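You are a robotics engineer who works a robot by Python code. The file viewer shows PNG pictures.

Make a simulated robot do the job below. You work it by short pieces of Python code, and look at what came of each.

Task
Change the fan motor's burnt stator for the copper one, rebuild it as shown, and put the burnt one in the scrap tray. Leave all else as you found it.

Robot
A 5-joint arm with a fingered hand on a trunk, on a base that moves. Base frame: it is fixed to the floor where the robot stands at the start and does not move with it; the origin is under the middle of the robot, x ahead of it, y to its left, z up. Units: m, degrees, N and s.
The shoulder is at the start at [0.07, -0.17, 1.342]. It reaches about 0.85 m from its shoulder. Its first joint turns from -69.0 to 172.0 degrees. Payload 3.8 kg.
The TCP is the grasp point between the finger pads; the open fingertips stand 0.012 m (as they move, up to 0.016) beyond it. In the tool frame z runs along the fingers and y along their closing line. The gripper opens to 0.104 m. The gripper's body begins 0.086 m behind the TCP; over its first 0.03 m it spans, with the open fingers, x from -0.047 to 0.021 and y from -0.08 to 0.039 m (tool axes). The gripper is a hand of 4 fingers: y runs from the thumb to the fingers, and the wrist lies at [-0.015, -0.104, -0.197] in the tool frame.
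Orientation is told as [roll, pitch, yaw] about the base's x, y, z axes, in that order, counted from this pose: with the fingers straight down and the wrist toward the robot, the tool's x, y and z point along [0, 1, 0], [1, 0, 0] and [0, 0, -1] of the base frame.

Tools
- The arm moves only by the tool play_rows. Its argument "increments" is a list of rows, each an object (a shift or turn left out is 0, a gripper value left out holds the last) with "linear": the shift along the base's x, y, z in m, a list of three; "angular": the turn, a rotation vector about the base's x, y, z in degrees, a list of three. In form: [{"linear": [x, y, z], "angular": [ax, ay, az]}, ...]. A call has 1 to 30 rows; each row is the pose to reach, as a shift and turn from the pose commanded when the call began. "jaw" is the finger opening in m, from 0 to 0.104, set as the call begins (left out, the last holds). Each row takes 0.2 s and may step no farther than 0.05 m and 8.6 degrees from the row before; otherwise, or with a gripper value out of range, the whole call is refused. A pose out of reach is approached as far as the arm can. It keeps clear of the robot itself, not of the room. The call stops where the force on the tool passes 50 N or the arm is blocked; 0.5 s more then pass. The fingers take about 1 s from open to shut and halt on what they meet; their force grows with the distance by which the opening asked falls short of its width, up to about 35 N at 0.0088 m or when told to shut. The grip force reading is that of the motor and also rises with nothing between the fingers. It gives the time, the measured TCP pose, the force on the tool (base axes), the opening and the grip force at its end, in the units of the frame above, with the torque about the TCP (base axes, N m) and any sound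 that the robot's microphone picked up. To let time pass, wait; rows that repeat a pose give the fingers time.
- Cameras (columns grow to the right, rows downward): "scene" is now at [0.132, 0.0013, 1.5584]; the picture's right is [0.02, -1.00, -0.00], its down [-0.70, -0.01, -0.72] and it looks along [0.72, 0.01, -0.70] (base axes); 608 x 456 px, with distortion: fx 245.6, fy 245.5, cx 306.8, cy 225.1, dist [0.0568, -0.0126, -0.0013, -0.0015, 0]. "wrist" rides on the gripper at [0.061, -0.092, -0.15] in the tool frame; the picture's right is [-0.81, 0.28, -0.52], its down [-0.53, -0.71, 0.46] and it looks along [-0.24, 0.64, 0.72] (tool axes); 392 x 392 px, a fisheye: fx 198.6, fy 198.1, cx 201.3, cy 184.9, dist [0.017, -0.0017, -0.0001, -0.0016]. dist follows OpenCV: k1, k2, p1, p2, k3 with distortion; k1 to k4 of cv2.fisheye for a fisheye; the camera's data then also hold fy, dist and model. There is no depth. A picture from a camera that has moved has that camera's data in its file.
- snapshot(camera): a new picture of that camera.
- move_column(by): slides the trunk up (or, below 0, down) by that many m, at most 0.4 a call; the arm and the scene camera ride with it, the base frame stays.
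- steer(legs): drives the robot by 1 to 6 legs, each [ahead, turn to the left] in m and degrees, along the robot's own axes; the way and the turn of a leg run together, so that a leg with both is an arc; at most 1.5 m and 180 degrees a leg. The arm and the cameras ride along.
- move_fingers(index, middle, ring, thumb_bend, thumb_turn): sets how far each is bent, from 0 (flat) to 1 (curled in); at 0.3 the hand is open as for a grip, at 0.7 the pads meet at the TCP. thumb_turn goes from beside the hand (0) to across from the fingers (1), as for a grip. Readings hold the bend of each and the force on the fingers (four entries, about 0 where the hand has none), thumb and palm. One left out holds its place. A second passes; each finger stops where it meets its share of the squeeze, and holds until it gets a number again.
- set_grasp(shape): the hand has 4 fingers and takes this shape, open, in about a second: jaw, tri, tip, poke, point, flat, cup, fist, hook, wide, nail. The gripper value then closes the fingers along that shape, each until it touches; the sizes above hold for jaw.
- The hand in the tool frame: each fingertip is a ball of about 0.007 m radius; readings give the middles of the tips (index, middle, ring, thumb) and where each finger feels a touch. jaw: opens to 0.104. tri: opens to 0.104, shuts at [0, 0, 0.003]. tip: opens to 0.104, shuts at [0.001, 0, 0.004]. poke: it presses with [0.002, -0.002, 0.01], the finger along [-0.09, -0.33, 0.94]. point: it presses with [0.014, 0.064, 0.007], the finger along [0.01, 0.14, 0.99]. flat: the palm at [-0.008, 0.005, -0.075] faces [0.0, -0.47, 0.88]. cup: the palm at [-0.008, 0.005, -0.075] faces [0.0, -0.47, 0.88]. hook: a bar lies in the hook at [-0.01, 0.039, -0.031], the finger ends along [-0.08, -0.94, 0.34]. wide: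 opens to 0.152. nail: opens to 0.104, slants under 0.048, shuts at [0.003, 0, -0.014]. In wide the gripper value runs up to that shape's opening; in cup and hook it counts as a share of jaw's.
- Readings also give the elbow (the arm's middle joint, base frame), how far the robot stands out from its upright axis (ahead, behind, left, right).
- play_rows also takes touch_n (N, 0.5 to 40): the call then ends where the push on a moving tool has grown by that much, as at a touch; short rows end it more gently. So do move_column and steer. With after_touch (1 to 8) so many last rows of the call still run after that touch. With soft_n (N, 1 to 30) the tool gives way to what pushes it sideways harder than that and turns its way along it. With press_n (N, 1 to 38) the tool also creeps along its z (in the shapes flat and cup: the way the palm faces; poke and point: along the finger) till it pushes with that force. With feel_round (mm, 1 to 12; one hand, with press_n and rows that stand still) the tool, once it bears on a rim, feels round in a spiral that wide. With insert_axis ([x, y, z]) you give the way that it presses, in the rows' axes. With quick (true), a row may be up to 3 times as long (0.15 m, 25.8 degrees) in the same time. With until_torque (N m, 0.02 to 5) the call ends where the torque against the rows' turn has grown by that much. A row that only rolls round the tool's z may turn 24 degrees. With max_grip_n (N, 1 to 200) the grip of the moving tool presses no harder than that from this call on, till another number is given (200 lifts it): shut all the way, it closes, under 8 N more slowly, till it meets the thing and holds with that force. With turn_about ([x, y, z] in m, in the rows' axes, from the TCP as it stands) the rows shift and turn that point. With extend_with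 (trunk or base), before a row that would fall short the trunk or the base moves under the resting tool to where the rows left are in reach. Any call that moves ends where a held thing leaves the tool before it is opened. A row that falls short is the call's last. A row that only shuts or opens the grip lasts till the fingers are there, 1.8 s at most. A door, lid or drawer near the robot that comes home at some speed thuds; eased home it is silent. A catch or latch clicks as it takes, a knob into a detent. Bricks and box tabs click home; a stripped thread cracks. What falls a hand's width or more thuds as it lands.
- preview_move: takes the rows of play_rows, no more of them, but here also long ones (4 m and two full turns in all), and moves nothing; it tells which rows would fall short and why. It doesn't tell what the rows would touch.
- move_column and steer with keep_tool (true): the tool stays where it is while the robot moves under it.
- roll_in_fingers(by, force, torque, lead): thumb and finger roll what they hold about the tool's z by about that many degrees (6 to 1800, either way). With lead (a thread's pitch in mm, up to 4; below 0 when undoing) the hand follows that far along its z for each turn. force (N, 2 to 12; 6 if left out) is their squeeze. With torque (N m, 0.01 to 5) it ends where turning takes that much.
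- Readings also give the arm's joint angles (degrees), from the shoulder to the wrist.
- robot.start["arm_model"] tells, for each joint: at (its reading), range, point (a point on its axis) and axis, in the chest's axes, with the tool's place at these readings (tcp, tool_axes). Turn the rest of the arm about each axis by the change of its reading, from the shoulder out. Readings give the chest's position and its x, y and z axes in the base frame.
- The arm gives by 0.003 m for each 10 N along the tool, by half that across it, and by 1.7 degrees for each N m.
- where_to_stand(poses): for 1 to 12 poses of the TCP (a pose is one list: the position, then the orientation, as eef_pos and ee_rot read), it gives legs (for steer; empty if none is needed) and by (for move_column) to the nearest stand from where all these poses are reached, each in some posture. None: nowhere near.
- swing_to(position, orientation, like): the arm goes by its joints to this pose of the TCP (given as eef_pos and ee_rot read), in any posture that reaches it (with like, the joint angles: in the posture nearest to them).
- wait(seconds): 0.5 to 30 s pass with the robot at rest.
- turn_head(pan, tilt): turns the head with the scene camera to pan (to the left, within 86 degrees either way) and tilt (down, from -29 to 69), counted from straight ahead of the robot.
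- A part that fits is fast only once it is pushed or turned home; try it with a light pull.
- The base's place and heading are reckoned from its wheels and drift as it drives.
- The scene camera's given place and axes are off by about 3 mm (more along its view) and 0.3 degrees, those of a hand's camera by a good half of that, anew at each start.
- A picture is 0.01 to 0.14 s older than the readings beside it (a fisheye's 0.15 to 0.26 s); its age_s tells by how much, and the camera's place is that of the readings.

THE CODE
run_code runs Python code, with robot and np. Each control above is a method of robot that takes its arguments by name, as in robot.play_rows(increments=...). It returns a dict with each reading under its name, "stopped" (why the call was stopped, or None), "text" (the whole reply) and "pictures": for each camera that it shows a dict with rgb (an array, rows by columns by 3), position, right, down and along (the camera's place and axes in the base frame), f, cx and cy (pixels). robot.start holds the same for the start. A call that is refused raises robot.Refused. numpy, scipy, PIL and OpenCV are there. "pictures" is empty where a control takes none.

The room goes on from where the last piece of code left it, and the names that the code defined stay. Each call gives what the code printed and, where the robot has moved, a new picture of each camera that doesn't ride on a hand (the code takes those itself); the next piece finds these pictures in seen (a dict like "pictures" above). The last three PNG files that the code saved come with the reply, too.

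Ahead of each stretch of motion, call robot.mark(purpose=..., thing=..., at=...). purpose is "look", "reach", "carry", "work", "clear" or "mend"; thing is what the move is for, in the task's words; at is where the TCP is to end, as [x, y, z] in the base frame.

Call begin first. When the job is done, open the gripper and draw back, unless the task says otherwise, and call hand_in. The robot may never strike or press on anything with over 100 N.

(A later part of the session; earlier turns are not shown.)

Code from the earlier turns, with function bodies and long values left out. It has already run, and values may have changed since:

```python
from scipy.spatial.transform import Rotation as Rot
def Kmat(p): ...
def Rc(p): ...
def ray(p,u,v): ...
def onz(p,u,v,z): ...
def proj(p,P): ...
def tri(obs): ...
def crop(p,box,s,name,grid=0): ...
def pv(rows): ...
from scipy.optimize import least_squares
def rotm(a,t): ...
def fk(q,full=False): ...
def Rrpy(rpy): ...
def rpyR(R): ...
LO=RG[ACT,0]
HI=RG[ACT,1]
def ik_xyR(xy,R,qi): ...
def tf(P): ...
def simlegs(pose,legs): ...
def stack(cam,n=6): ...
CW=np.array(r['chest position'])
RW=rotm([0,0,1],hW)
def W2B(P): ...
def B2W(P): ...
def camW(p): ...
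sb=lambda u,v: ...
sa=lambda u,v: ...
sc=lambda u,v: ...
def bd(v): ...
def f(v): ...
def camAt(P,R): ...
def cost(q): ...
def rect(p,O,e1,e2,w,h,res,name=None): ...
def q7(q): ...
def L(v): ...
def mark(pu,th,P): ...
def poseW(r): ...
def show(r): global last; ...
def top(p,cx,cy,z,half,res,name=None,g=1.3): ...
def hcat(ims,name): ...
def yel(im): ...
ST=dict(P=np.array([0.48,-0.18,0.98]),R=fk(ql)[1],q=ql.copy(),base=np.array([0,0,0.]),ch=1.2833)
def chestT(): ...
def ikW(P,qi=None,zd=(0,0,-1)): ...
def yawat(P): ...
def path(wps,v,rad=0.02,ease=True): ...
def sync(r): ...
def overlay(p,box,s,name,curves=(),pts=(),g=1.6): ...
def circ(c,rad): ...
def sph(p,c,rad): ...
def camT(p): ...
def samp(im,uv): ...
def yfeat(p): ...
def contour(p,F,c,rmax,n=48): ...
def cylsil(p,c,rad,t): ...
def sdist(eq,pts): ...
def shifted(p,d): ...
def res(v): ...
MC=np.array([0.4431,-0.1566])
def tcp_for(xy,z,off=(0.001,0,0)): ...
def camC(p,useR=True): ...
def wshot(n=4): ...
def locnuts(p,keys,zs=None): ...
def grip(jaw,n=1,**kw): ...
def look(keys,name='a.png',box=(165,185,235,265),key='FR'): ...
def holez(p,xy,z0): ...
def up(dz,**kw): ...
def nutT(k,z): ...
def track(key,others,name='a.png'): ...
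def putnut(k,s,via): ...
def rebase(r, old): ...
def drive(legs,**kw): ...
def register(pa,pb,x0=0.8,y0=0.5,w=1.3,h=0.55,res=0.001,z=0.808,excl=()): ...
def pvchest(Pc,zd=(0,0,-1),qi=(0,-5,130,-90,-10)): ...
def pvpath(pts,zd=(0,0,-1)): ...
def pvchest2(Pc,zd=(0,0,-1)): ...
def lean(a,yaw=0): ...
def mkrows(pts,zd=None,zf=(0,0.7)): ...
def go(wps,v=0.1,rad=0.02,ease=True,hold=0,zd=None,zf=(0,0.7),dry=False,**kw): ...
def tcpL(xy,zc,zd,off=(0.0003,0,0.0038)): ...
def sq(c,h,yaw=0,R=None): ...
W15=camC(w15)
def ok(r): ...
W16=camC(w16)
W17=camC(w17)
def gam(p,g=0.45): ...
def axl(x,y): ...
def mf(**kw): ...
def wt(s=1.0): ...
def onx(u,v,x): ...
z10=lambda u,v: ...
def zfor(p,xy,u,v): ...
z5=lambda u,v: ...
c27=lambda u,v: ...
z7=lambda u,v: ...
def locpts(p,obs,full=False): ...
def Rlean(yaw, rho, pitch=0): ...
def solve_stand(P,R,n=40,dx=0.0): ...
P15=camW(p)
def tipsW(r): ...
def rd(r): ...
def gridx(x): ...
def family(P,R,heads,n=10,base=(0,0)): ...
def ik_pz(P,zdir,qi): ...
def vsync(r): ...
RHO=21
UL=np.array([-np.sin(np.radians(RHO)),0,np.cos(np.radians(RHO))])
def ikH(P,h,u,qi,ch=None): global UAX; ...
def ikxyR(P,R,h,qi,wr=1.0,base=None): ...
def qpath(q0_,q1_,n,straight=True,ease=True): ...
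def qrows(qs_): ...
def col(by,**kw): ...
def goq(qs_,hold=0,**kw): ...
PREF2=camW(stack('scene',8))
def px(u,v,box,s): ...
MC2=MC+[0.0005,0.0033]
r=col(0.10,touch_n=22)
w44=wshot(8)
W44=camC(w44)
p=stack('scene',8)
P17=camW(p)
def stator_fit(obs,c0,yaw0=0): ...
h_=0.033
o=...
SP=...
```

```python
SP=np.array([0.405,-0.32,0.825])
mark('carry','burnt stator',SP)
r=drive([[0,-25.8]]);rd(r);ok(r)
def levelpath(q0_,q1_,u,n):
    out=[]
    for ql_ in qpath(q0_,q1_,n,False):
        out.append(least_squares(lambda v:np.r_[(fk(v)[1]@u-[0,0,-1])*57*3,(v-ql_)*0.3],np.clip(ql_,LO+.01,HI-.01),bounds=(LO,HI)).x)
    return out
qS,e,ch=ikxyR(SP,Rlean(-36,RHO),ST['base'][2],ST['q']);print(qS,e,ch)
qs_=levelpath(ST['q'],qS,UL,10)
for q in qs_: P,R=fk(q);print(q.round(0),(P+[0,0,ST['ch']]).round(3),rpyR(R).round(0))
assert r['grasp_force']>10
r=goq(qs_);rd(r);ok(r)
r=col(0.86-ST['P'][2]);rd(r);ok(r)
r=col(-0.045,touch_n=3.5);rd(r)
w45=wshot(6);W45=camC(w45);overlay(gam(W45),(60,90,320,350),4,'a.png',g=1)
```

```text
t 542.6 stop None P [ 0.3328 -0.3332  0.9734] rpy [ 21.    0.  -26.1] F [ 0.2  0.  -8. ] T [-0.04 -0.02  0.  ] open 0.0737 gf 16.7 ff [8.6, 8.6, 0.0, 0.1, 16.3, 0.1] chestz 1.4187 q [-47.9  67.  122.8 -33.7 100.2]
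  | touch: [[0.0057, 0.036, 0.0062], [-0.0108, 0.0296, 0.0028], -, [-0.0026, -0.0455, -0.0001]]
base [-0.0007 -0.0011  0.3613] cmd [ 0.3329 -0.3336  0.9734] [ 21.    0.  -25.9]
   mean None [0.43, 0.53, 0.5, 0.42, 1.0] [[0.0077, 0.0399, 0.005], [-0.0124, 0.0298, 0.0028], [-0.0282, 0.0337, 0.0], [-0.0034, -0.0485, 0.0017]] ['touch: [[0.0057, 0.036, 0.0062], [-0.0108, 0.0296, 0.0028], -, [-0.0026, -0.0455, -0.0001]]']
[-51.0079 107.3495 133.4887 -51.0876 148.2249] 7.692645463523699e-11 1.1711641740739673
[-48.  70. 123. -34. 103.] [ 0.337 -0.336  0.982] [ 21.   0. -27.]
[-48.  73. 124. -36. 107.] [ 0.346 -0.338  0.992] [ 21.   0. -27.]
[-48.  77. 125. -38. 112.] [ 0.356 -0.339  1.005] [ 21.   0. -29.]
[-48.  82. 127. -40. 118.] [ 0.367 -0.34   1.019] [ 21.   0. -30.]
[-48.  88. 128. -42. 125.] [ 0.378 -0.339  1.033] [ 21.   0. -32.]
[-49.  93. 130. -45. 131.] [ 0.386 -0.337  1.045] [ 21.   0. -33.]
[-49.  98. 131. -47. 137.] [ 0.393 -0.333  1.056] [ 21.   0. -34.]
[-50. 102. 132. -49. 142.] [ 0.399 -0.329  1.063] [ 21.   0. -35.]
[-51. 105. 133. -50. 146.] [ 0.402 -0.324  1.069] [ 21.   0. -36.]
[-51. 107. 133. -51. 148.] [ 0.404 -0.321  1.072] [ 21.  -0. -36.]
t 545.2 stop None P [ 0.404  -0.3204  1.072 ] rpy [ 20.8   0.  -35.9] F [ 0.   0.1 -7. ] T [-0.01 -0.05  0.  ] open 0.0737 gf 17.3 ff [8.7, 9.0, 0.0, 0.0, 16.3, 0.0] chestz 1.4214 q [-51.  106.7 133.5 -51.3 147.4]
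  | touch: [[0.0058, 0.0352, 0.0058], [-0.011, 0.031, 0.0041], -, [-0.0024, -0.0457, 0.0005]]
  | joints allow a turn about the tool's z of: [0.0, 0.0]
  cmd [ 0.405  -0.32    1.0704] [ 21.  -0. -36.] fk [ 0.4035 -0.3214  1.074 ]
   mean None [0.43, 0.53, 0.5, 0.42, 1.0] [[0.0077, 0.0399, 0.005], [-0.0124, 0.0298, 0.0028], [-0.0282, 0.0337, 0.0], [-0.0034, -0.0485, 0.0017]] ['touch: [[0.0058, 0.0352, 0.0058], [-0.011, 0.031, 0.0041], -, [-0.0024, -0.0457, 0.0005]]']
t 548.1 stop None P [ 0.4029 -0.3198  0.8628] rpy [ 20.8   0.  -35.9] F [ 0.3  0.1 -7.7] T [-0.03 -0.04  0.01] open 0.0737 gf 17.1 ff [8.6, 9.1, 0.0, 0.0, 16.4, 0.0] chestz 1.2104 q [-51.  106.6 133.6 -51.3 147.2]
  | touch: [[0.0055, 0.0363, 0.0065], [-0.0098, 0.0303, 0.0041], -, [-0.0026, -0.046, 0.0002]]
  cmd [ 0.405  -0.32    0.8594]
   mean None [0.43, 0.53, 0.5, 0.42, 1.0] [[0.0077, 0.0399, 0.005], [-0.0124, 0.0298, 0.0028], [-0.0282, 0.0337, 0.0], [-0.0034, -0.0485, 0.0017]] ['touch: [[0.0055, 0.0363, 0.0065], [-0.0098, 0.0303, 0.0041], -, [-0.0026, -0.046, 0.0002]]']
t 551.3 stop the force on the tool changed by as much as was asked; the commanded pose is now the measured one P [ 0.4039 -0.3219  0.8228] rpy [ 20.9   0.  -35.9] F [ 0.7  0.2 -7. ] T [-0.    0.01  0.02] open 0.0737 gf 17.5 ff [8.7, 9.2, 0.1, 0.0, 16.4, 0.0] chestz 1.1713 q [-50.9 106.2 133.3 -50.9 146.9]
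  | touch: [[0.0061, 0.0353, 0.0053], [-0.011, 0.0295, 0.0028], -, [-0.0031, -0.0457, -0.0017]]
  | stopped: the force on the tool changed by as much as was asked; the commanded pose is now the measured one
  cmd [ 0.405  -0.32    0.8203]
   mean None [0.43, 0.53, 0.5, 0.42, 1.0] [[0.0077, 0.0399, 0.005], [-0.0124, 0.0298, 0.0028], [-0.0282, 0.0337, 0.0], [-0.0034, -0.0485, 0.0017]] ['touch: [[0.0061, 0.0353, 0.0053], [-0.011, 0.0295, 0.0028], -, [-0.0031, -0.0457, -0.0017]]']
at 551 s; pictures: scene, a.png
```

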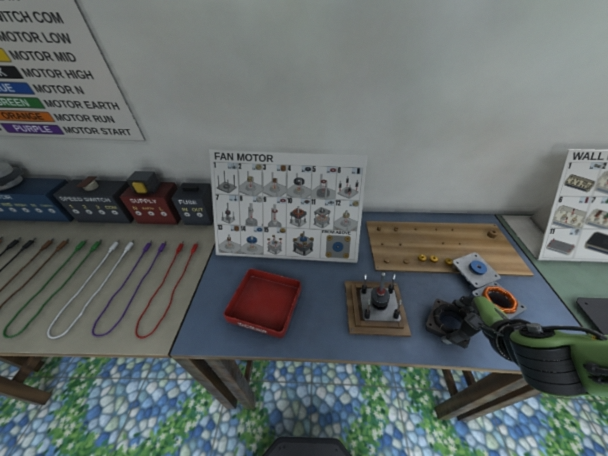

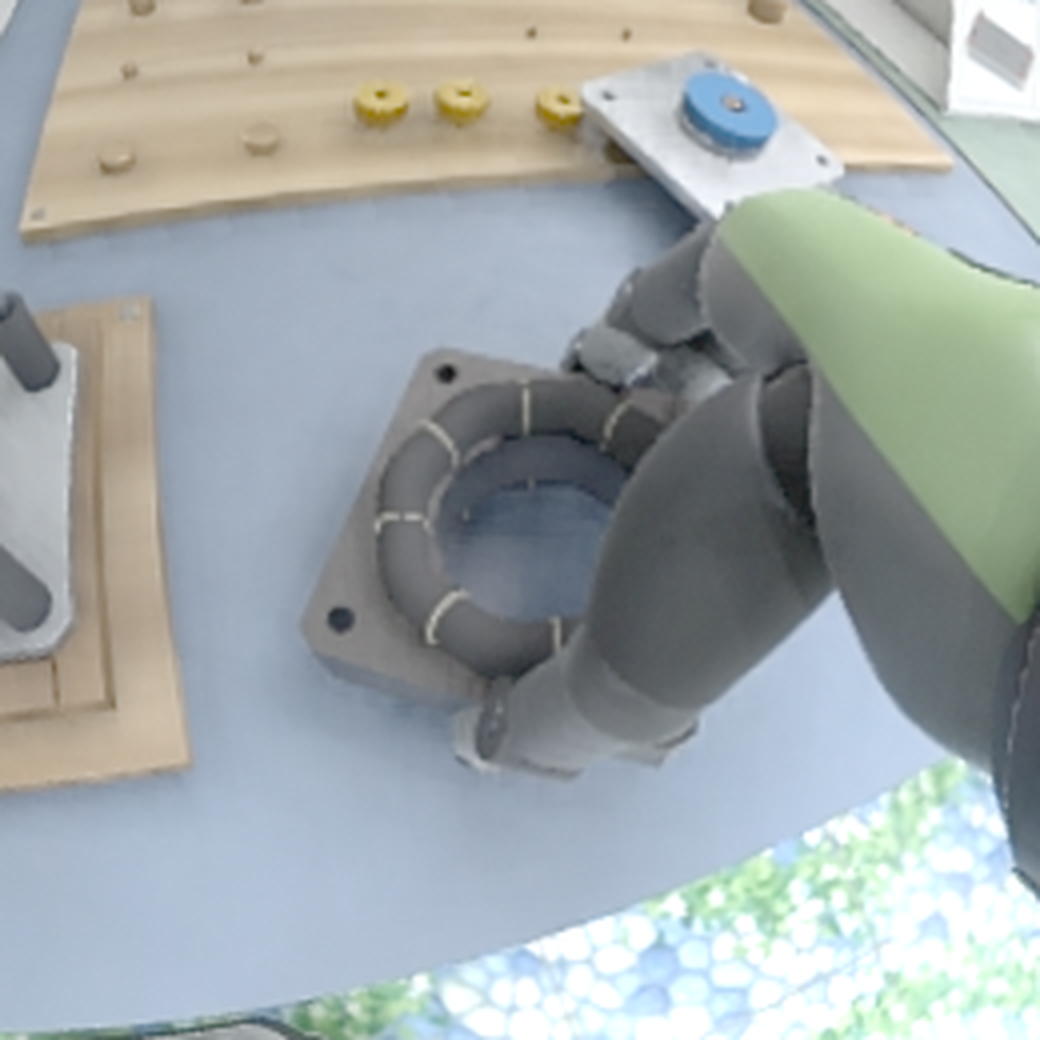

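```python
mark('clear','burnt stator',(0.405,-0.32,0.935))
r=mf(index=0.31,middle=0.31,ring=0.31,thumb_bend=0.28);rd(r)
r=col(1.285-ST['ch']);ok(r);vsync(r)
w46=wshot(8);W46=camC(w46);overlay(gam(W46),(60,90,360,390),3.5,'a.png',g=1)
p=stack('scene',10);P18=camW(p);register(PREF2,P18)
top(gam(P18,0.6),0.48,-0.36,0.833,0.2,0.0004,'b.png',g=1)
```

```text
t 552.6 stop None P [ 0.4045 -0.3184  0.8217] rpy [ 20.9   0.  -35.9] F [0.1 0.4 0.2] T [-0.02  0.01  0.  ] open 0.1081 gf 0.1 ff [0.0, 0.0, 0.0, 0.0, 0.1, 0.0] chestz 1.1703 q [-51.1 106.9 133.6 -51.2 147.7]
  | mean force: [0.23, -0.57, -1.23]
    [0.3, 0.32, 0.31, 0.18, 0.97] [[0.0084, 0.0594, 0.0024], [-0.0125, 0.058, 0.0046], [-0.0265, 0.0577, 0.0003], [0.0, -0.0642, -0.0003]]
   mean [0.23, -0.57, -1.23] [0.3, 0.32, 0.31, 0.18, 0.97] [[0.0084, 0.0594, 0.0024], [-0.0125, 0.058, 0.0046], [-0.0265, 0.0577, 0.0003], [0.0, -0.0642, -0.0003]] []
t 554.2 stop None P [ 0.4031 -0.3207  0.9367] rpy [ 20.8   0.  -35.9] F [0.7 0.1 0.3] T [-0.01 -0.02 -0.01] open 0.1017 gf 0.1 ff [0.0, 0.1, 0.0, 0.1, 0.1, 0.0] chestz 1.2847 q [-51.  106.5 133.3 -50.9 147.2]
  cmd [ 0.405  -0.32    0.9337]
  sync [ 0.4036 -0.3212  0.9361] [ 20.8    0.   -35.88]
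reg n 366 shift at motor mm [0.4536 1.1522] deg 0.16112425160757451 med 0.2524839483034058
at 554 s; pictures: scene, a.png, b.png
```

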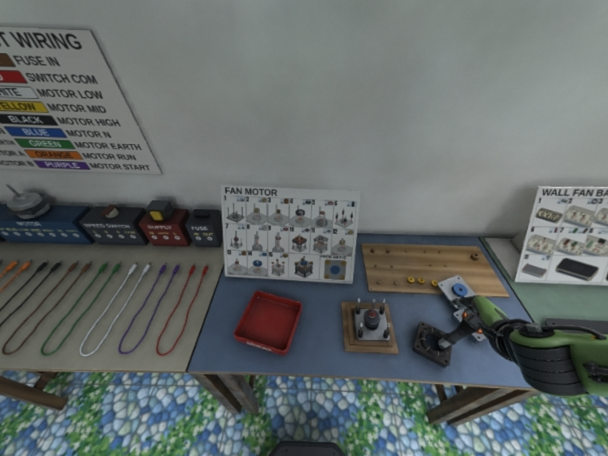

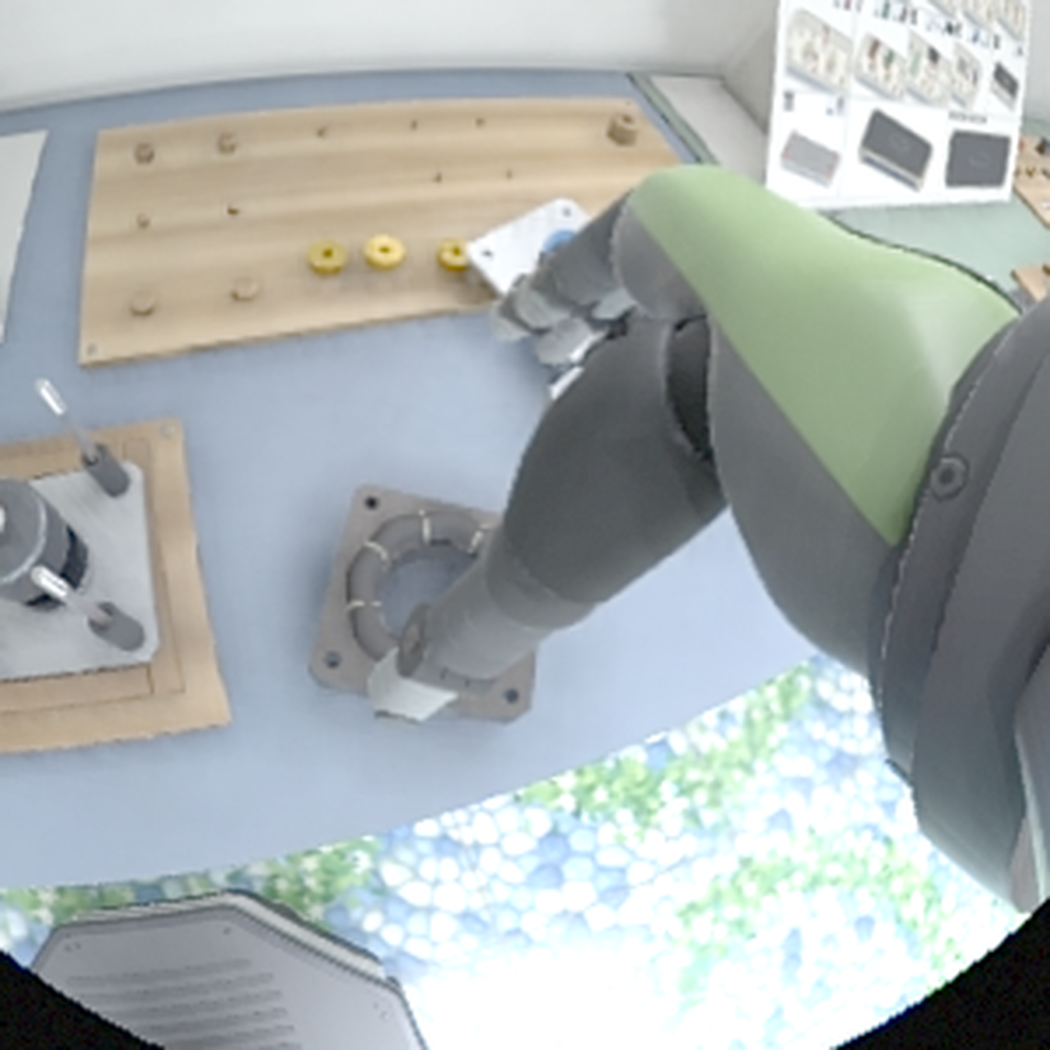

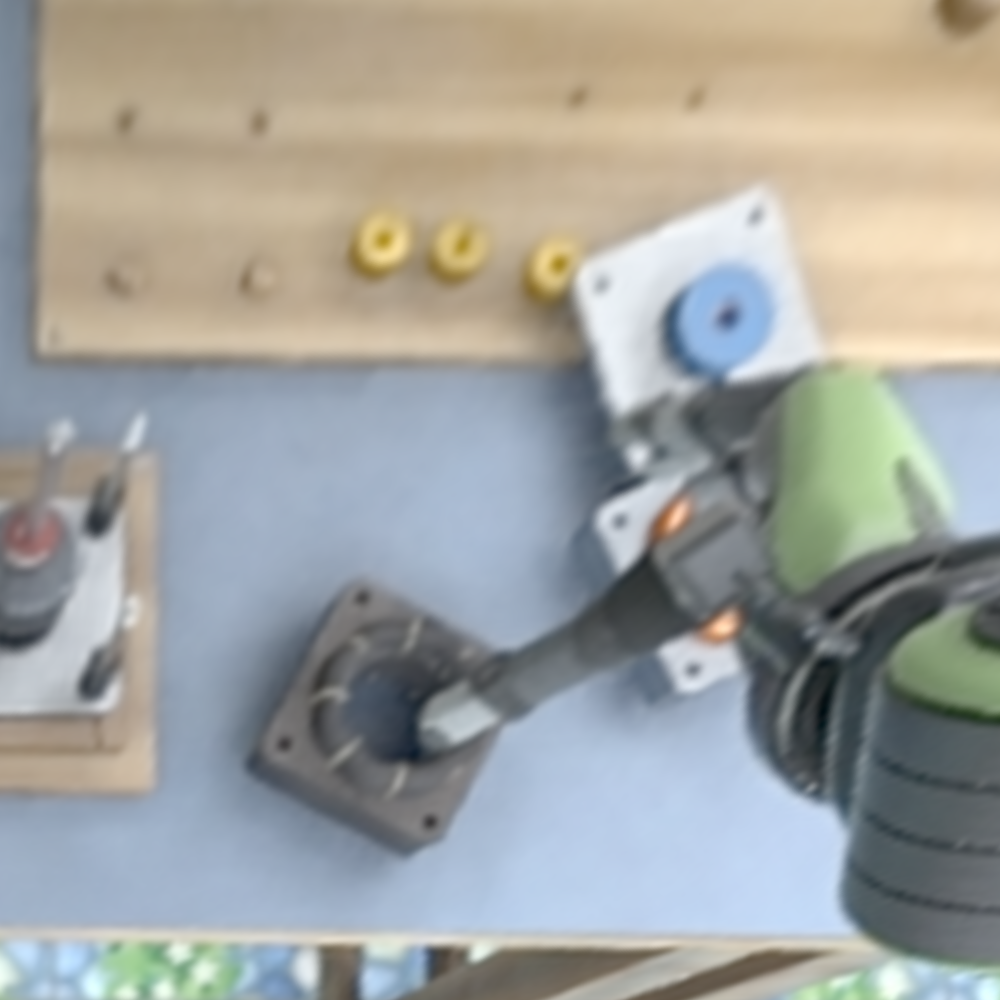

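```python
a=top(gam(W16),0.475,-0.445,0.833,0.1,0.00025,g=1);b=top(gam(P15,0.6),0.475,-0.445,0.833,0.1,0.00025,g=1);hcat([a,b],'a.png')
a=top(gam(W15),0.475,-0.445,0.833,0.1,0.00025,g=1);b=top(gam(W17),0.475,-0.445,0.833,0.1,0.00025,g=1);hcat([a,b],'b.png')
for ch in (1.20,1.24,1.28,1.32,1.36,1.40): print(ch,ikH((0.452,-0.452,0.818),0.5,(0,0,1),[3,35,96,-85,70],ch=ch)[:3])
```

```text
1.2 (array([  10.3475,   36.8057,  102.6977, -106.9387,   78.409 ]), np.float64(4.999999970617149e-09), np.float64(-82.762656033388))
1.24 (array([  6.0421,  35.8419,  99.887 , -96.6022,  75.44  ]), np.float64(6.085794922835975e-09), np.float64(-75.84256724918238))
1.28 (array([  2.5403,  34.7376,  95.931 , -85.3229,  71.1257]), np.float64(4.999999853614801e-09), np.float64(-68.09498335568173))
1.32 (array([  0.2944,  33.2983,  90.4838, -73.7092,  65.8617]), np.float64(5.000163745338557e-09), np.float64(-60.40453964718048))
1.36 (array([ -0.4036,  31.4431,  83.3544, -62.3075,  60.1258]), np.float64(5.000000416137789e-09), np.float64(-53.535510546090336))
1.4 (array([  0.5312,  29.2598,  74.3856, -51.2769,  54.3393]), np.float64(5.0064157918427465e-09), np.float64(-47.86772161439536))
at 554 s; pictures: a.png, b.png
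```

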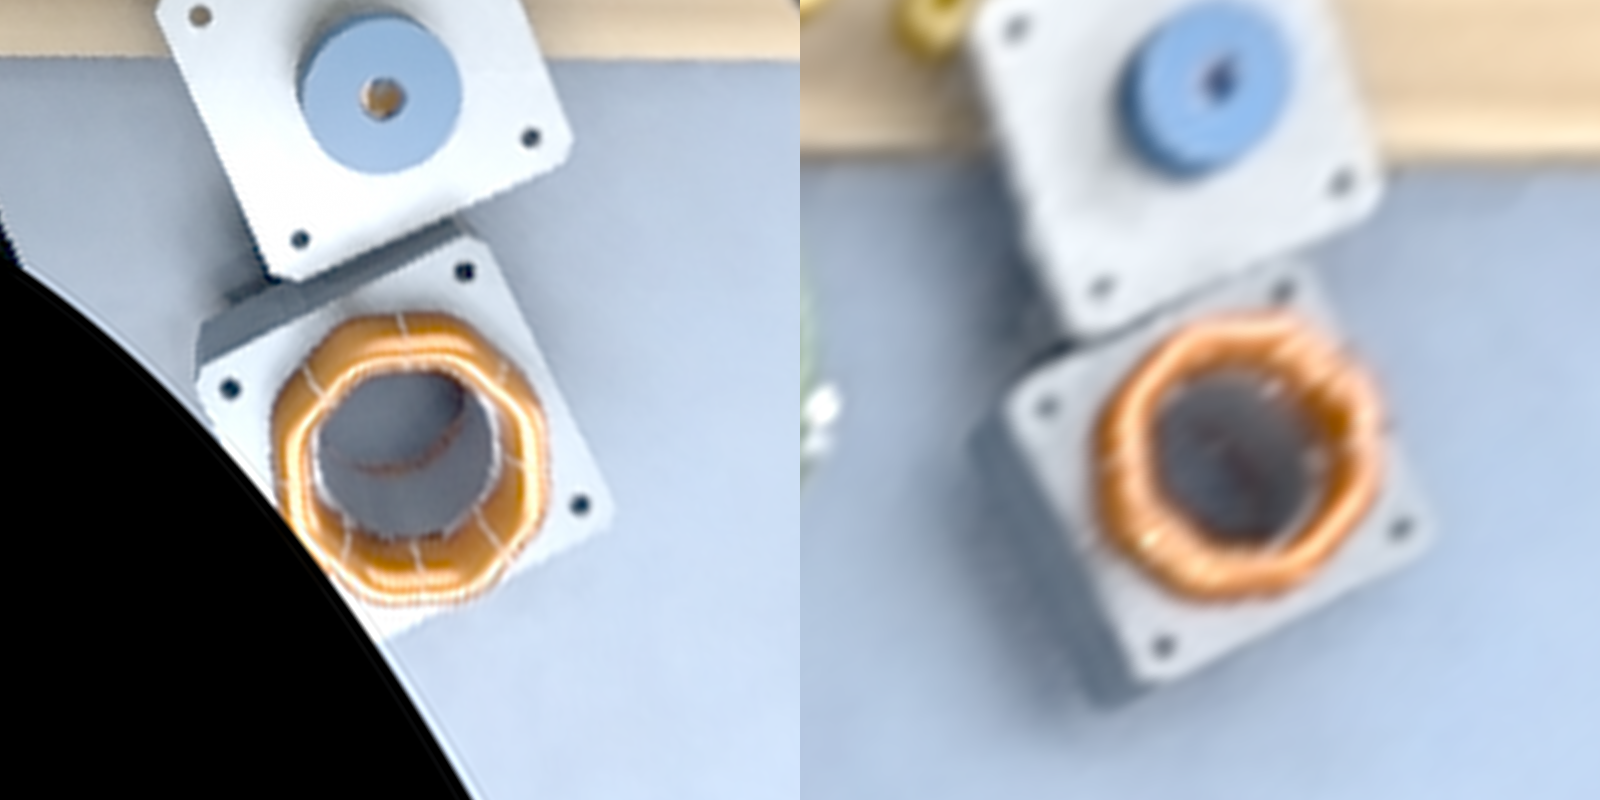

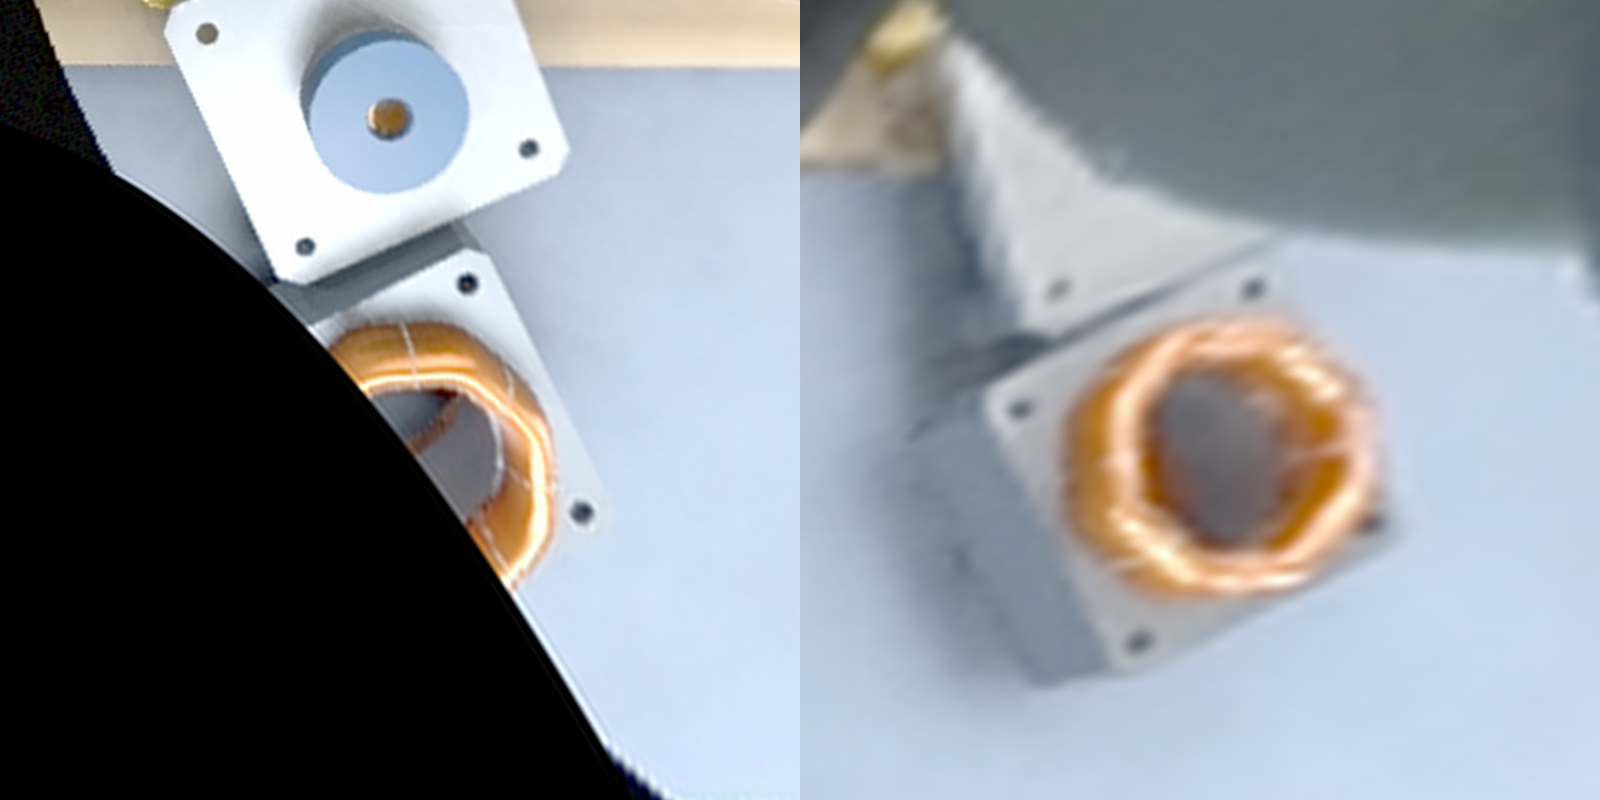

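```python
def reframe(v):
    # correct the work frame by a registration result (shift at the motor, turn)
    global RW,CW
    D=rotm([0,0,1],v[2]);m=np.array([*MC,0]);t=m+[v[0],v[1],0]-D@m
    RWn=RW@D.T;CWn=CW-RWn@t;RW,CW=RWn,CWn
    b=D@np.array([*ST['base'][:2],0])+t;ST['base']=np.array([b[0],b[1],ST['base'][2]+np.degrees(v[2])]);ST['P']=D@ST['P']+t;ST['R']=D@ST['R'];print(ST['base'])
reframe(np.array([0.00045,0.00115,np.radians(0.16)]))
CS=np.array([0.460,-0.447])
from scipy.optimize import brentq
def chfor(P,yaw,qi=(3,35,96,-85,70),lo=1.15,hi=1.47): return brentq(lambda ch:ikH(P,ST['base'][2],(0,0,1),qi,ch=ch)[2]-yaw,lo,hi)
ch=chfor((*CS,0.818),-63.4-0.5);print(ch,ikH((*MC,0.88),ST['base'][2],(0,0,1),[0,0,120,-85,0],ch=ch)[:3])
qH=ikH((*CS,0.89),ST['base'][2],(0,0,1),(3,35,96,-85,70),ch=ch)[0]
qs_=qpath(ST['q'],qH,14)
for q in qs_: P,R=fk(q);print(q.round(0),(P+[0,0,ch]).round(3),rpyR(R).round(0))
mark('reach','copper stator',(*CS,0.818))
r=col(ch-ST['ch']);ok(r)
r=goq(qs_,hold=1,jaw=0.104);ok(r)
ST['zd']=np.array([0,0,-1.])
w47=wshot(8);W47=camC(w47);overlay(gam(W47),(60,90,360,390),3.5,'a.png',g=1)
top(gam(W47),*CS,0.832,0.08,0.0002,'b.png',g=1)
```

```text
[-0.0006 -0.0012  0.5213]
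1.2874712145506266 (array([ -2.6108,   0.8453, 125.7564, -86.1486,   1.4319]), np.float64(5.001753172902395e-09), np.float64(-0.5935601671518621))
[-50. 105. 132. -50. 145.] [ 0.404 -0.327  0.938] [ 21.  -0. -36.]
[-49. 101. 131. -48. 142.] [ 0.406 -0.334  0.936] [ 22.  -1. -36.]
[-47.  95. 129. -46. 138.] [ 0.409 -0.342  0.933] [ 24.  -1. -37.]
[-42.  83. 128. -46. 132.] [ 0.413 -0.352  0.929] [ 29.  -2. -43.]
[-36.  71. 127. -51. 125.] [ 0.418 -0.363  0.925] [ 32.  -4. -50.]
[-30.  62. 127. -58. 118.] [ 0.424 -0.374  0.92 ] [ 32.  -5. -57.]
[-25.  54. 125. -66. 111.] [ 0.429 -0.387  0.915] [ 30.  -6. -62.]
[-18.  49. 123. -74. 104.] [ 0.434 -0.399  0.91 ] [ 26.  -6. -67.]
[-12.  44. 121. -82.  97.] [ 0.44  -0.411  0.905] [ 21.  -6. -70.]
[ -6.  41. 117. -89.  90.] [ 0.444 -0.422  0.901] [ 15.  -5. -73.]
[ -1.  39. 112. -94.  85.] [ 0.449 -0.432  0.897] [ 10.  -4. -75.]
[  4.  37. 108. -98.  80.] [ 0.452 -0.44   0.894] [  6.  -2. -76.]
[   7.   36.  104. -100.   77.] [ 0.455 -0.446  0.892] [  2.  -1. -77.]
[   9.   36.  102. -101.   74.] [ 0.457 -0.45   0.89 ] [  0.  -0. -77.]
t 555.0 stop None P [ 0.4058 -0.3174  0.939 ] rpy [ 20.8   0.  -35.7] F [ 0.1 -1.  -0.9] T [0. 0. 0.] open 0.1017 gf 0.1 ff [0.0, 0.0, 0.0, 0.1, 0.0, 0.0] chestz 1.2864 q [-51.1 106.9 133.5 -51.2 147.6]
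  cmd [ 0.4045 -0.3202  0.9378]
t 558.3 stop None P [ 0.46   -0.4445  0.8907] rpy [ -0.1  -0.1 -76.4] F [0.3 0.8 0.2] T [-0.    0.01  0.01] open 0.0988 gf 0.0 ff [0.0, 0.0, 0.0, 0.1, 0.0, 0.0] chestz 1.2864 q [   8.9   35.9  102.1 -101.5   74.1]
  | joints allow a turn about the tool's z of: [0.0, 0.0]
  cmd [ 0.4602 -0.4466  0.8886] [ -0.   -0.  -76.4] fk [ 0.4594 -0.4462  0.8904]
at 558 s; pictures: scene, a.png, b.png
```

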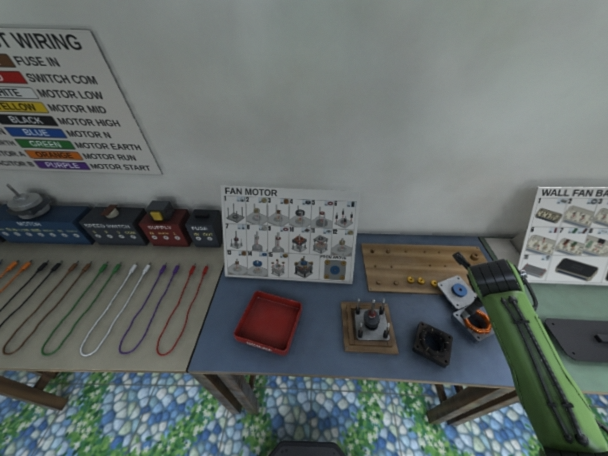

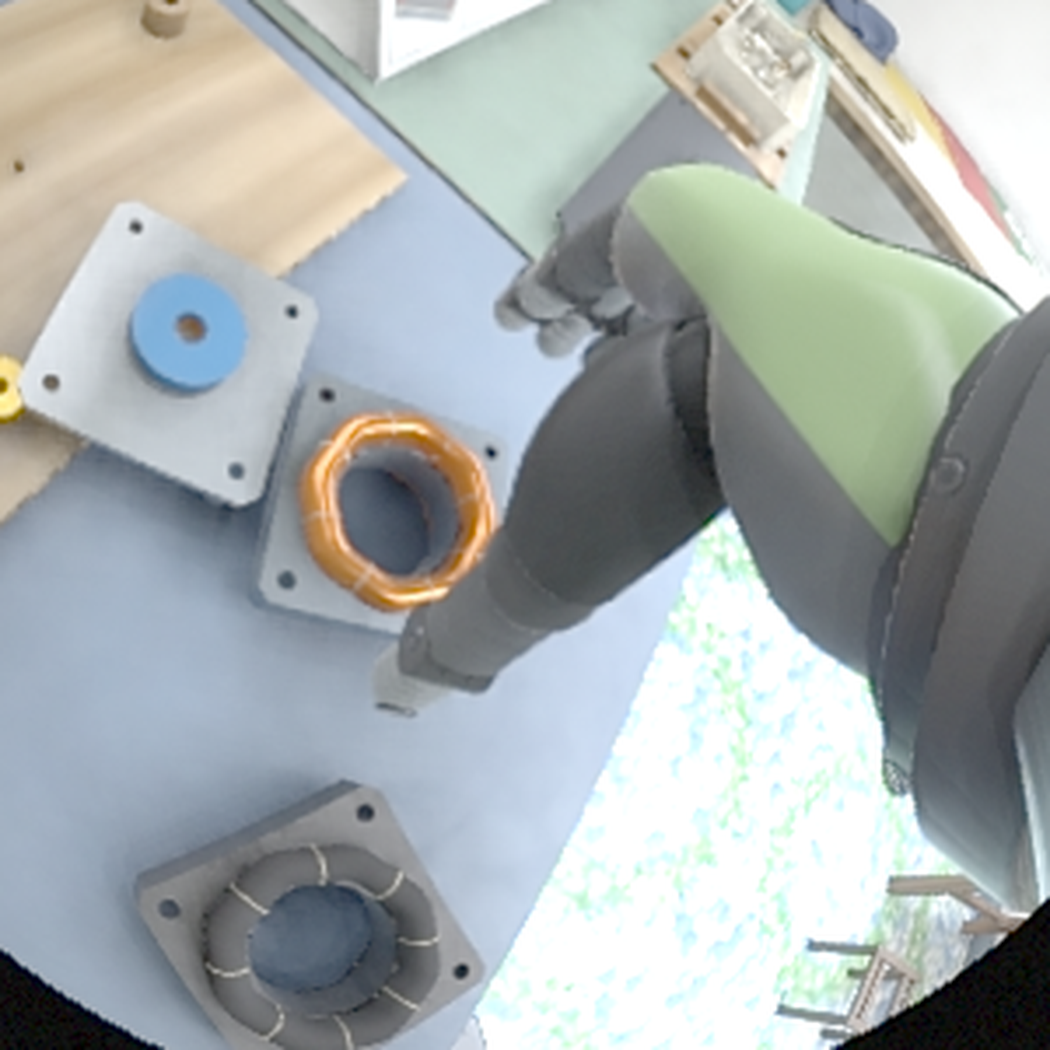

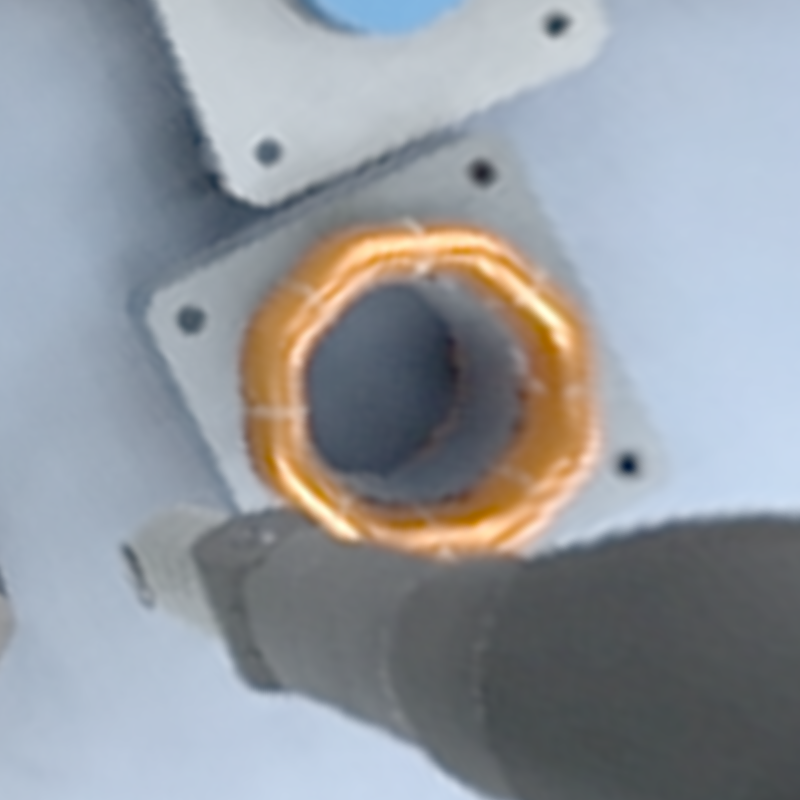

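```python
def blob(p,X,rad=0.005,sign=-1,n=(0,0,1),res=0.0001):
    # centre of a dark (or bright) round spot near the point X, in the plane through X
    X=np.array(X,float)
    for it in range(3):
        im=top(p,X[0],X[1],X[2],rad*1.3,res,g=1).astype(float).mean(2);N=im.shape[0];yy,xx=np.mgrid[:N,:N];rr=np.hypot(yy-N/2,xx-N/2)*res
        bg=np.median(im[(rr>rad*0.85)&(rr<rad*1.15)]);d=sign*(im-bg);d[rr>rad]=0;w_=np.clip((d-0.35*d.max())/(0.3*d.max()),0,1)
        X=X+[-((w_*yy).sum()/w_.sum()-N/2)*res,-((w_*xx).sum()/w_.sum()-N/2)*res,0]
    return proj(p,X)[0],X
def holes(c,yaw,z,idx=((1,1),(1,-1),(-1,1),(-1,-1))):
    R=rotm([0,0,1],np.radians(yaw));return [(np.array([0.033*a,0.033*b,0]),np.array([*c,z])+R@[0.033*a,0.033*b,0]) for a,b in idx]
def flatfit(cam,obs,c0,yaw0):
    def f(v): return np.concatenate([proj(cam,v[:3]+rotm([0,0,1],np.radians(v[3]))@X)[0]-uv for X,uv in obs])
    rr=least_squares(f,np.r_[c0,yaw0],x_scale=[.001]*3+[1]);return rr.x,np.abs(rr.fun).max()
o=[(a,blob(W47,b)[0]) for a,b in holes((0.4617,-0.4488),-63.4,0.832,((1,1),(1,-1),(-1,1)))]
v,e=flatfit(W47,o,(0.4617,-0.4488,0.832),-63.4);print(v,e)
Rg=Rlean(v[3],0);GC=np.array([v[0],v[1],0.819])-Rg@[-0.002,-0.003,0];print(GC,yawat(GC))
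```

```text
[  0.4612  -0.4502   0.8293 -63.3317] 0.05446697672658729
[ 0.4643 -0.452   0.819 ] (np.float64(-64.92), np.float64(0.0), array([  4.,  34.,  93., -82.,  68.]))
at 558 s; pictures: none, as the robot has not moved
```

```python
zdc=lean(0.5,-63.3);print(rpyR(ikW(GC,None,zdc)[2]))
r=go([GC+[0,0,0.012]],v=0.07,zd=zdc);ok(r)
r=go([GC],v=0.02,ease=False,touch_n=4,hold=1,max_grip_n=35);rd(r)
w48=wshot(6);W48=camC(w48)
overlay(gam(W48),(100,130,300,330),5,'a.png',pts=[b for a,b in holes(v[:2],v[3],0.831)],g=1)
```

```text
[ -0.4999  -0.0074 -64.1433]
t 559.8 stop None P [ 0.4641 -0.4509  0.8321] rpy [ -0.5  -0.1 -66.4] F [-0.4  0.  -0.4] T [ 0.03 -0.01  0.  ] open 0.0988 gf 0.1 ff [0.0, 0.1, 0.0, 0.0, 0.1, 0.1] chestz 1.2864 q [  4.7  34.3  95.1 -85.7  68.1]
  | joints allow a turn about the tool's z of: [0.0, 0.0]
  cmd [ 0.4643 -0.452   0.831 ] [ -0.5  -0.  -66.2] fk [ 0.4633 -0.4511  0.8319]
t 561.1 stop None P [ 0.4636 -0.4505  0.8197] rpy [ -0.4   0.  -64.2] F [ 0.4 -0.1  0.3] T [-0.01 -0.02  0.01] open 0.0988 gf 0.2 ff [0.0, 0.0, 0.0, 0.0, 0.0, 0.0] chestz 1.2864 q [  4.1  33.9  93.5 -82.4  66.7]
  | joints allow a turn about the tool's z of: [0.0, 0.0]
  cmd [ 0.4643 -0.452   0.819 ] [ -0.5  -0.  -64.1] fk [ 0.4643 -0.4516  0.8205]
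   mean None [0.3, 0.3, 0.3, 0.33, 0.97] [[0.0061, 0.0582, 0.0026], [-0.0108, 0.0596, 0.0045], [-0.0267, 0.0587, 0.0001], [0.0001, -0.0596, 0.0019]] []
at 561 s; pictures: scene, a.png
```

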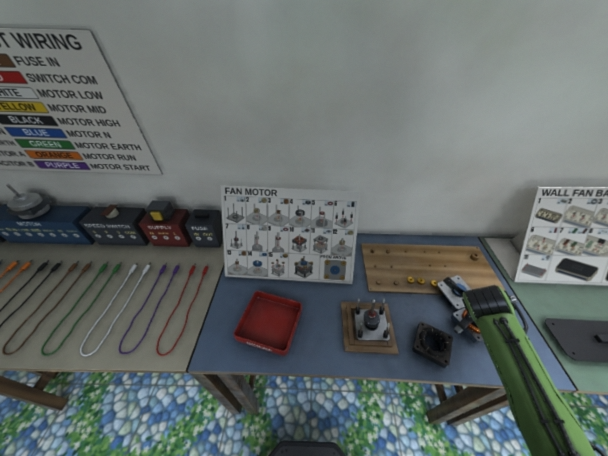

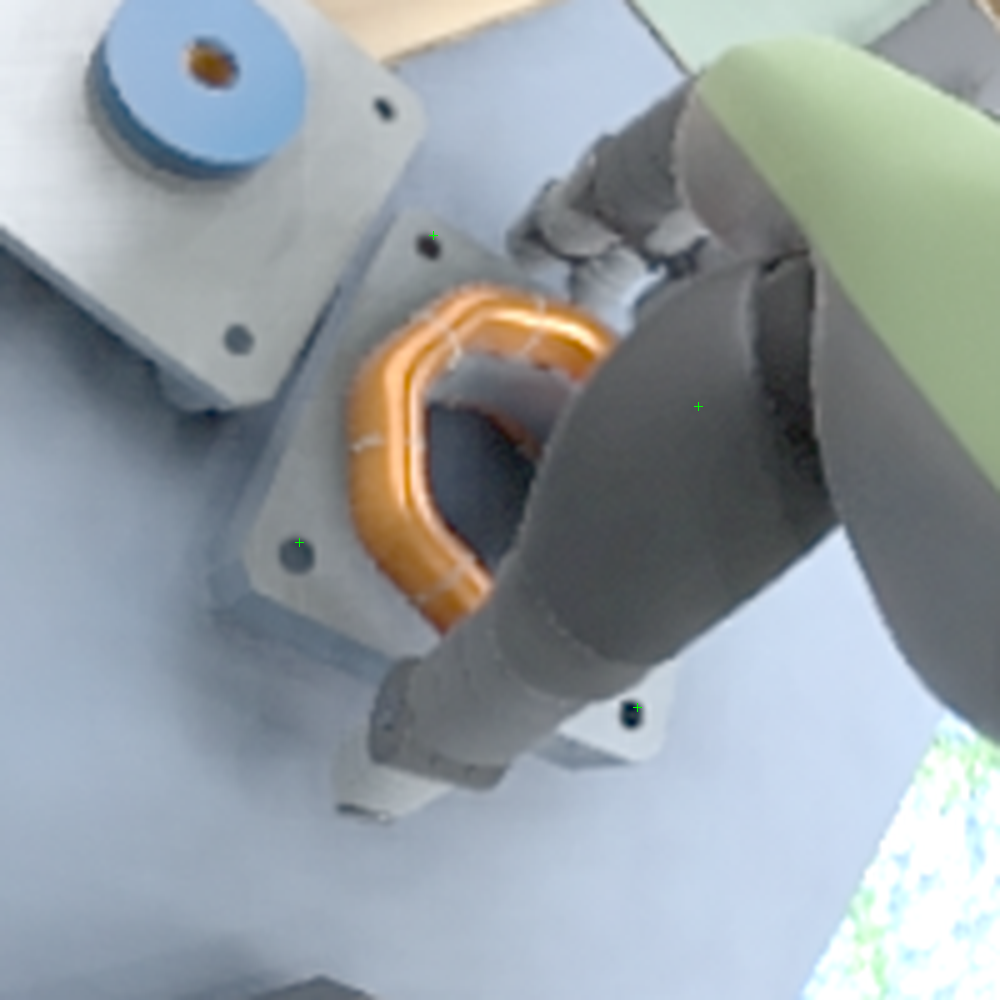

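```python
r=mf(index=0.53,middle=0.53,thumb_bend=0.51);rd(r)
w49=wshot(6);W49=camC(w49)
overlay(gam(W49),(100,130,300,330),5,'a.png',pts=[b for a,b in holes(v[:2],v[3],0.831)],g=1)
```

```text
t 563.1 stop None P [ 0.4635 -0.4511  0.8195] rpy [ -0.4   0.1 -64.3] F [-0.5 -0.1  0.4] T [-0.12 -0.05 -0.05] open 0.0821 gf 22.2 ff [7.6, 15.0, 0.0, 0.1, 22.9, 0.1] chestz 1.2857 q [  4.   33.9  93.6 -82.5  66.8]
  | mean force: [-0.24, 0.89, -0.14]
  | touch: [[0.0082, 0.044, -0.0108], [-0.0118, 0.0429, 0.0047], -, [0.0053, -0.0377, 0.0029]]
    [0.33, 0.39, 0.3, 0.49, 0.96] [[0.0067, 0.0537, 0.004], [-0.0106, 0.0469, 0.0051], [-0.0267, 0.0587, 0.0001], [0.0048, -0.043, 0.0028]]
   mean [-0.24, 0.89, -0.14] [0.33, 0.39, 0.3, 0.49, 0.96] [[0.0067, 0.0537, 0.004], [-0.0106, 0.0469, 0.0051], [-0.0267, 0.0587, 0.0001], [0.0048, -0.043, 0.0028]] ['touch: [[0.0082, 0.044, -0.0108], [-0.0118, 0.0429, 0.0047], -, [0.0053, -0.0377, 0.0029]]']
at 563 s; pictures: scene, a.png
```

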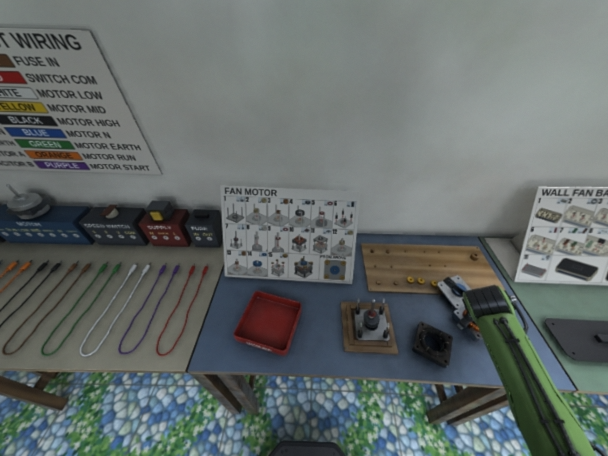

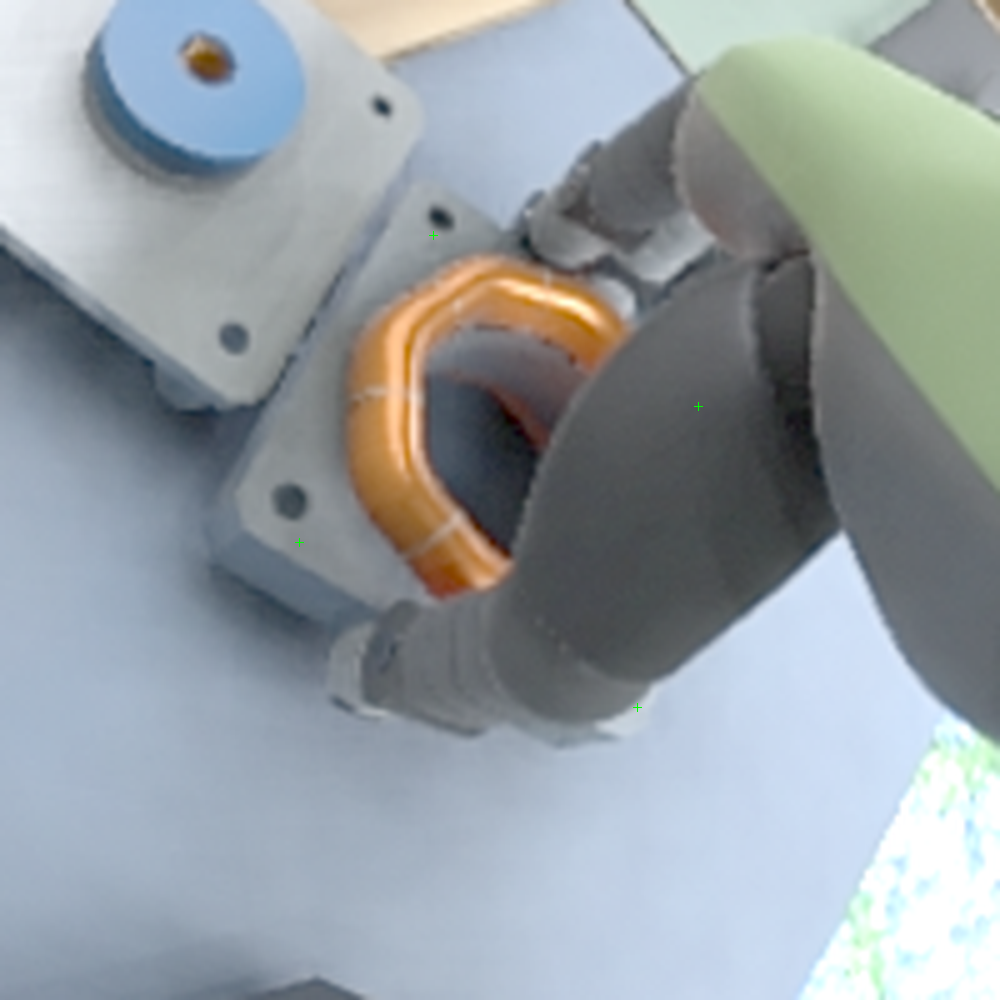

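```python
bx=(100,130)
def fit2(cam,pxs,z,c0,yaw0):
    o=[(np.array([0.033*a,0.033*b,0]),blob(cam,onz(cam,*uv,z))[0]) for (a,b),uv in pxs]
    return flatfit(cam,o,(*c0,z),yaw0)
for cam,pxs in ((W48,[((1,1),px(428,246,bx,5)),((-1,1),px(296,554,bx,5)),((-1,-1),px(631,714,bx,5))]),(W49,[((1,1),px(441,217,bx,5)),((-1,1),px(289,501,bx,5))])):
    v_,e=fit2(cam,pxs,0.83,v[:2],-63.3);print(v_,e,ST['R'].T@(v_[:3]-ST['P']))
```

```text
[  0.4602  -0.4509   0.827  -62.7662] 0.4422452889872943 [-0.0032 -0.0028 -0.0079]
[  0.4643  -0.453    0.8297 -66.6021] 2.842170943040401e-14 [-0.0005  0.0009 -0.0107]
at 563 s; pictures: none, as the robot has not moved
```

```python
r=mf(index=0.56);rd(r)
w50=wshot(6);W50=camC(w50)
a=overlay(gam(W50),(100,130,260,310),4,None,g=1)
mark('carry','copper stator',(*MC,0.975))
r=go([ST['P']+[-0.003,-0.0015,0.012]],v=0.02,ease=False,hold=2);rd(r)
w51=wshot(6);W51=camC(w51)
b=overlay(gam(W51),(100,130,260,310),4,None,g=1);hcat([a,b],'a.png')
```

```text
t 564.3 stop None P [ 0.4643 -0.4509  0.8195] rpy [ -0.4   0.  -64.2] F [ 0.5  0.1 -0.1] T [-0.13 -0.05  0.01] open 0.0819 gf 17.6 ff [0.6, 17.3, 0.1, 0.0, 17.6, 0.0] chestz 1.2857 q [  4.1  33.9  93.5 -82.3  66.7]
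  | mean force: [0.01, 0.34, 0.2]
  | touch: [[0.0077, 0.0466, -0.0102], [-0.0118, 0.0448, 0.004], -, [0.0056, -0.0361, 0.0021]]
    [0.33, 0.37, 0.3, 0.55, 0.96] [[0.0056, 0.0555, 0.0026], [-0.0124, 0.0489, 0.0045], [-0.0267, 0.0587, 0.0001], [0.006, -0.0411, 0.0024]]
   mean [0.01, 0.34, 0.2] [0.33, 0.37, 0.3, 0.55, 0.96] [[0.0056, 0.0555, 0.0026], [-0.0124, 0.0489, 0.0045], [-0.0267, 0.0587, 0.0001], [0.006, -0.0411, 0.0024]] ['touch: [[0.0077, 0.0466, -0.0102], [-0.0118, 0.0448, 0.004], -, [0.0056, -0.0361, 0.0021]]']
t 566.0 stop None P [ 0.4612 -0.4519  0.8317] rpy [ -0.5   0.  -67.2] F [ 1.   1.5 -6.3] T [0.03 0.03 0.  ] open 0.082 gf 18.5 ff [0.1, 18.3, 0.1, 0.0, 18.0, 0.0] chestz 1.2857 q [  4.5  34.6  95.5 -86.4  69. ]
  | mean force: [0.13, 0.04, -7.35]
  | touch: [-, [-0.0117, 0.0463, 0.0047], -, [0.0048, -0.0345, 0.0028]]
  | joints allow a turn about the tool's z of: [0.0, 0.0]
  cmd [ 0.4613 -0.4535  0.831 ] [ -0.5  -0.  -67.2] fk [ 0.461  -0.4526  0.8328]
   mean [0.13, 0.04, -7.35] [0.33, 0.37, 0.3, 0.55, 0.96] [[0.0048, 0.0579, 0.0019], [-0.0113, 0.0502, 0.0054], [-0.0267, 0.0587, 0.0001], [0.0047, -0.0399, 0.0033]] ['touch: [-, [-0.0117, 0.0463, 0.0047], -, [0.0048, -0.0345, 0.0028]]']
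at 566 s; pictures: scene, a.png
```

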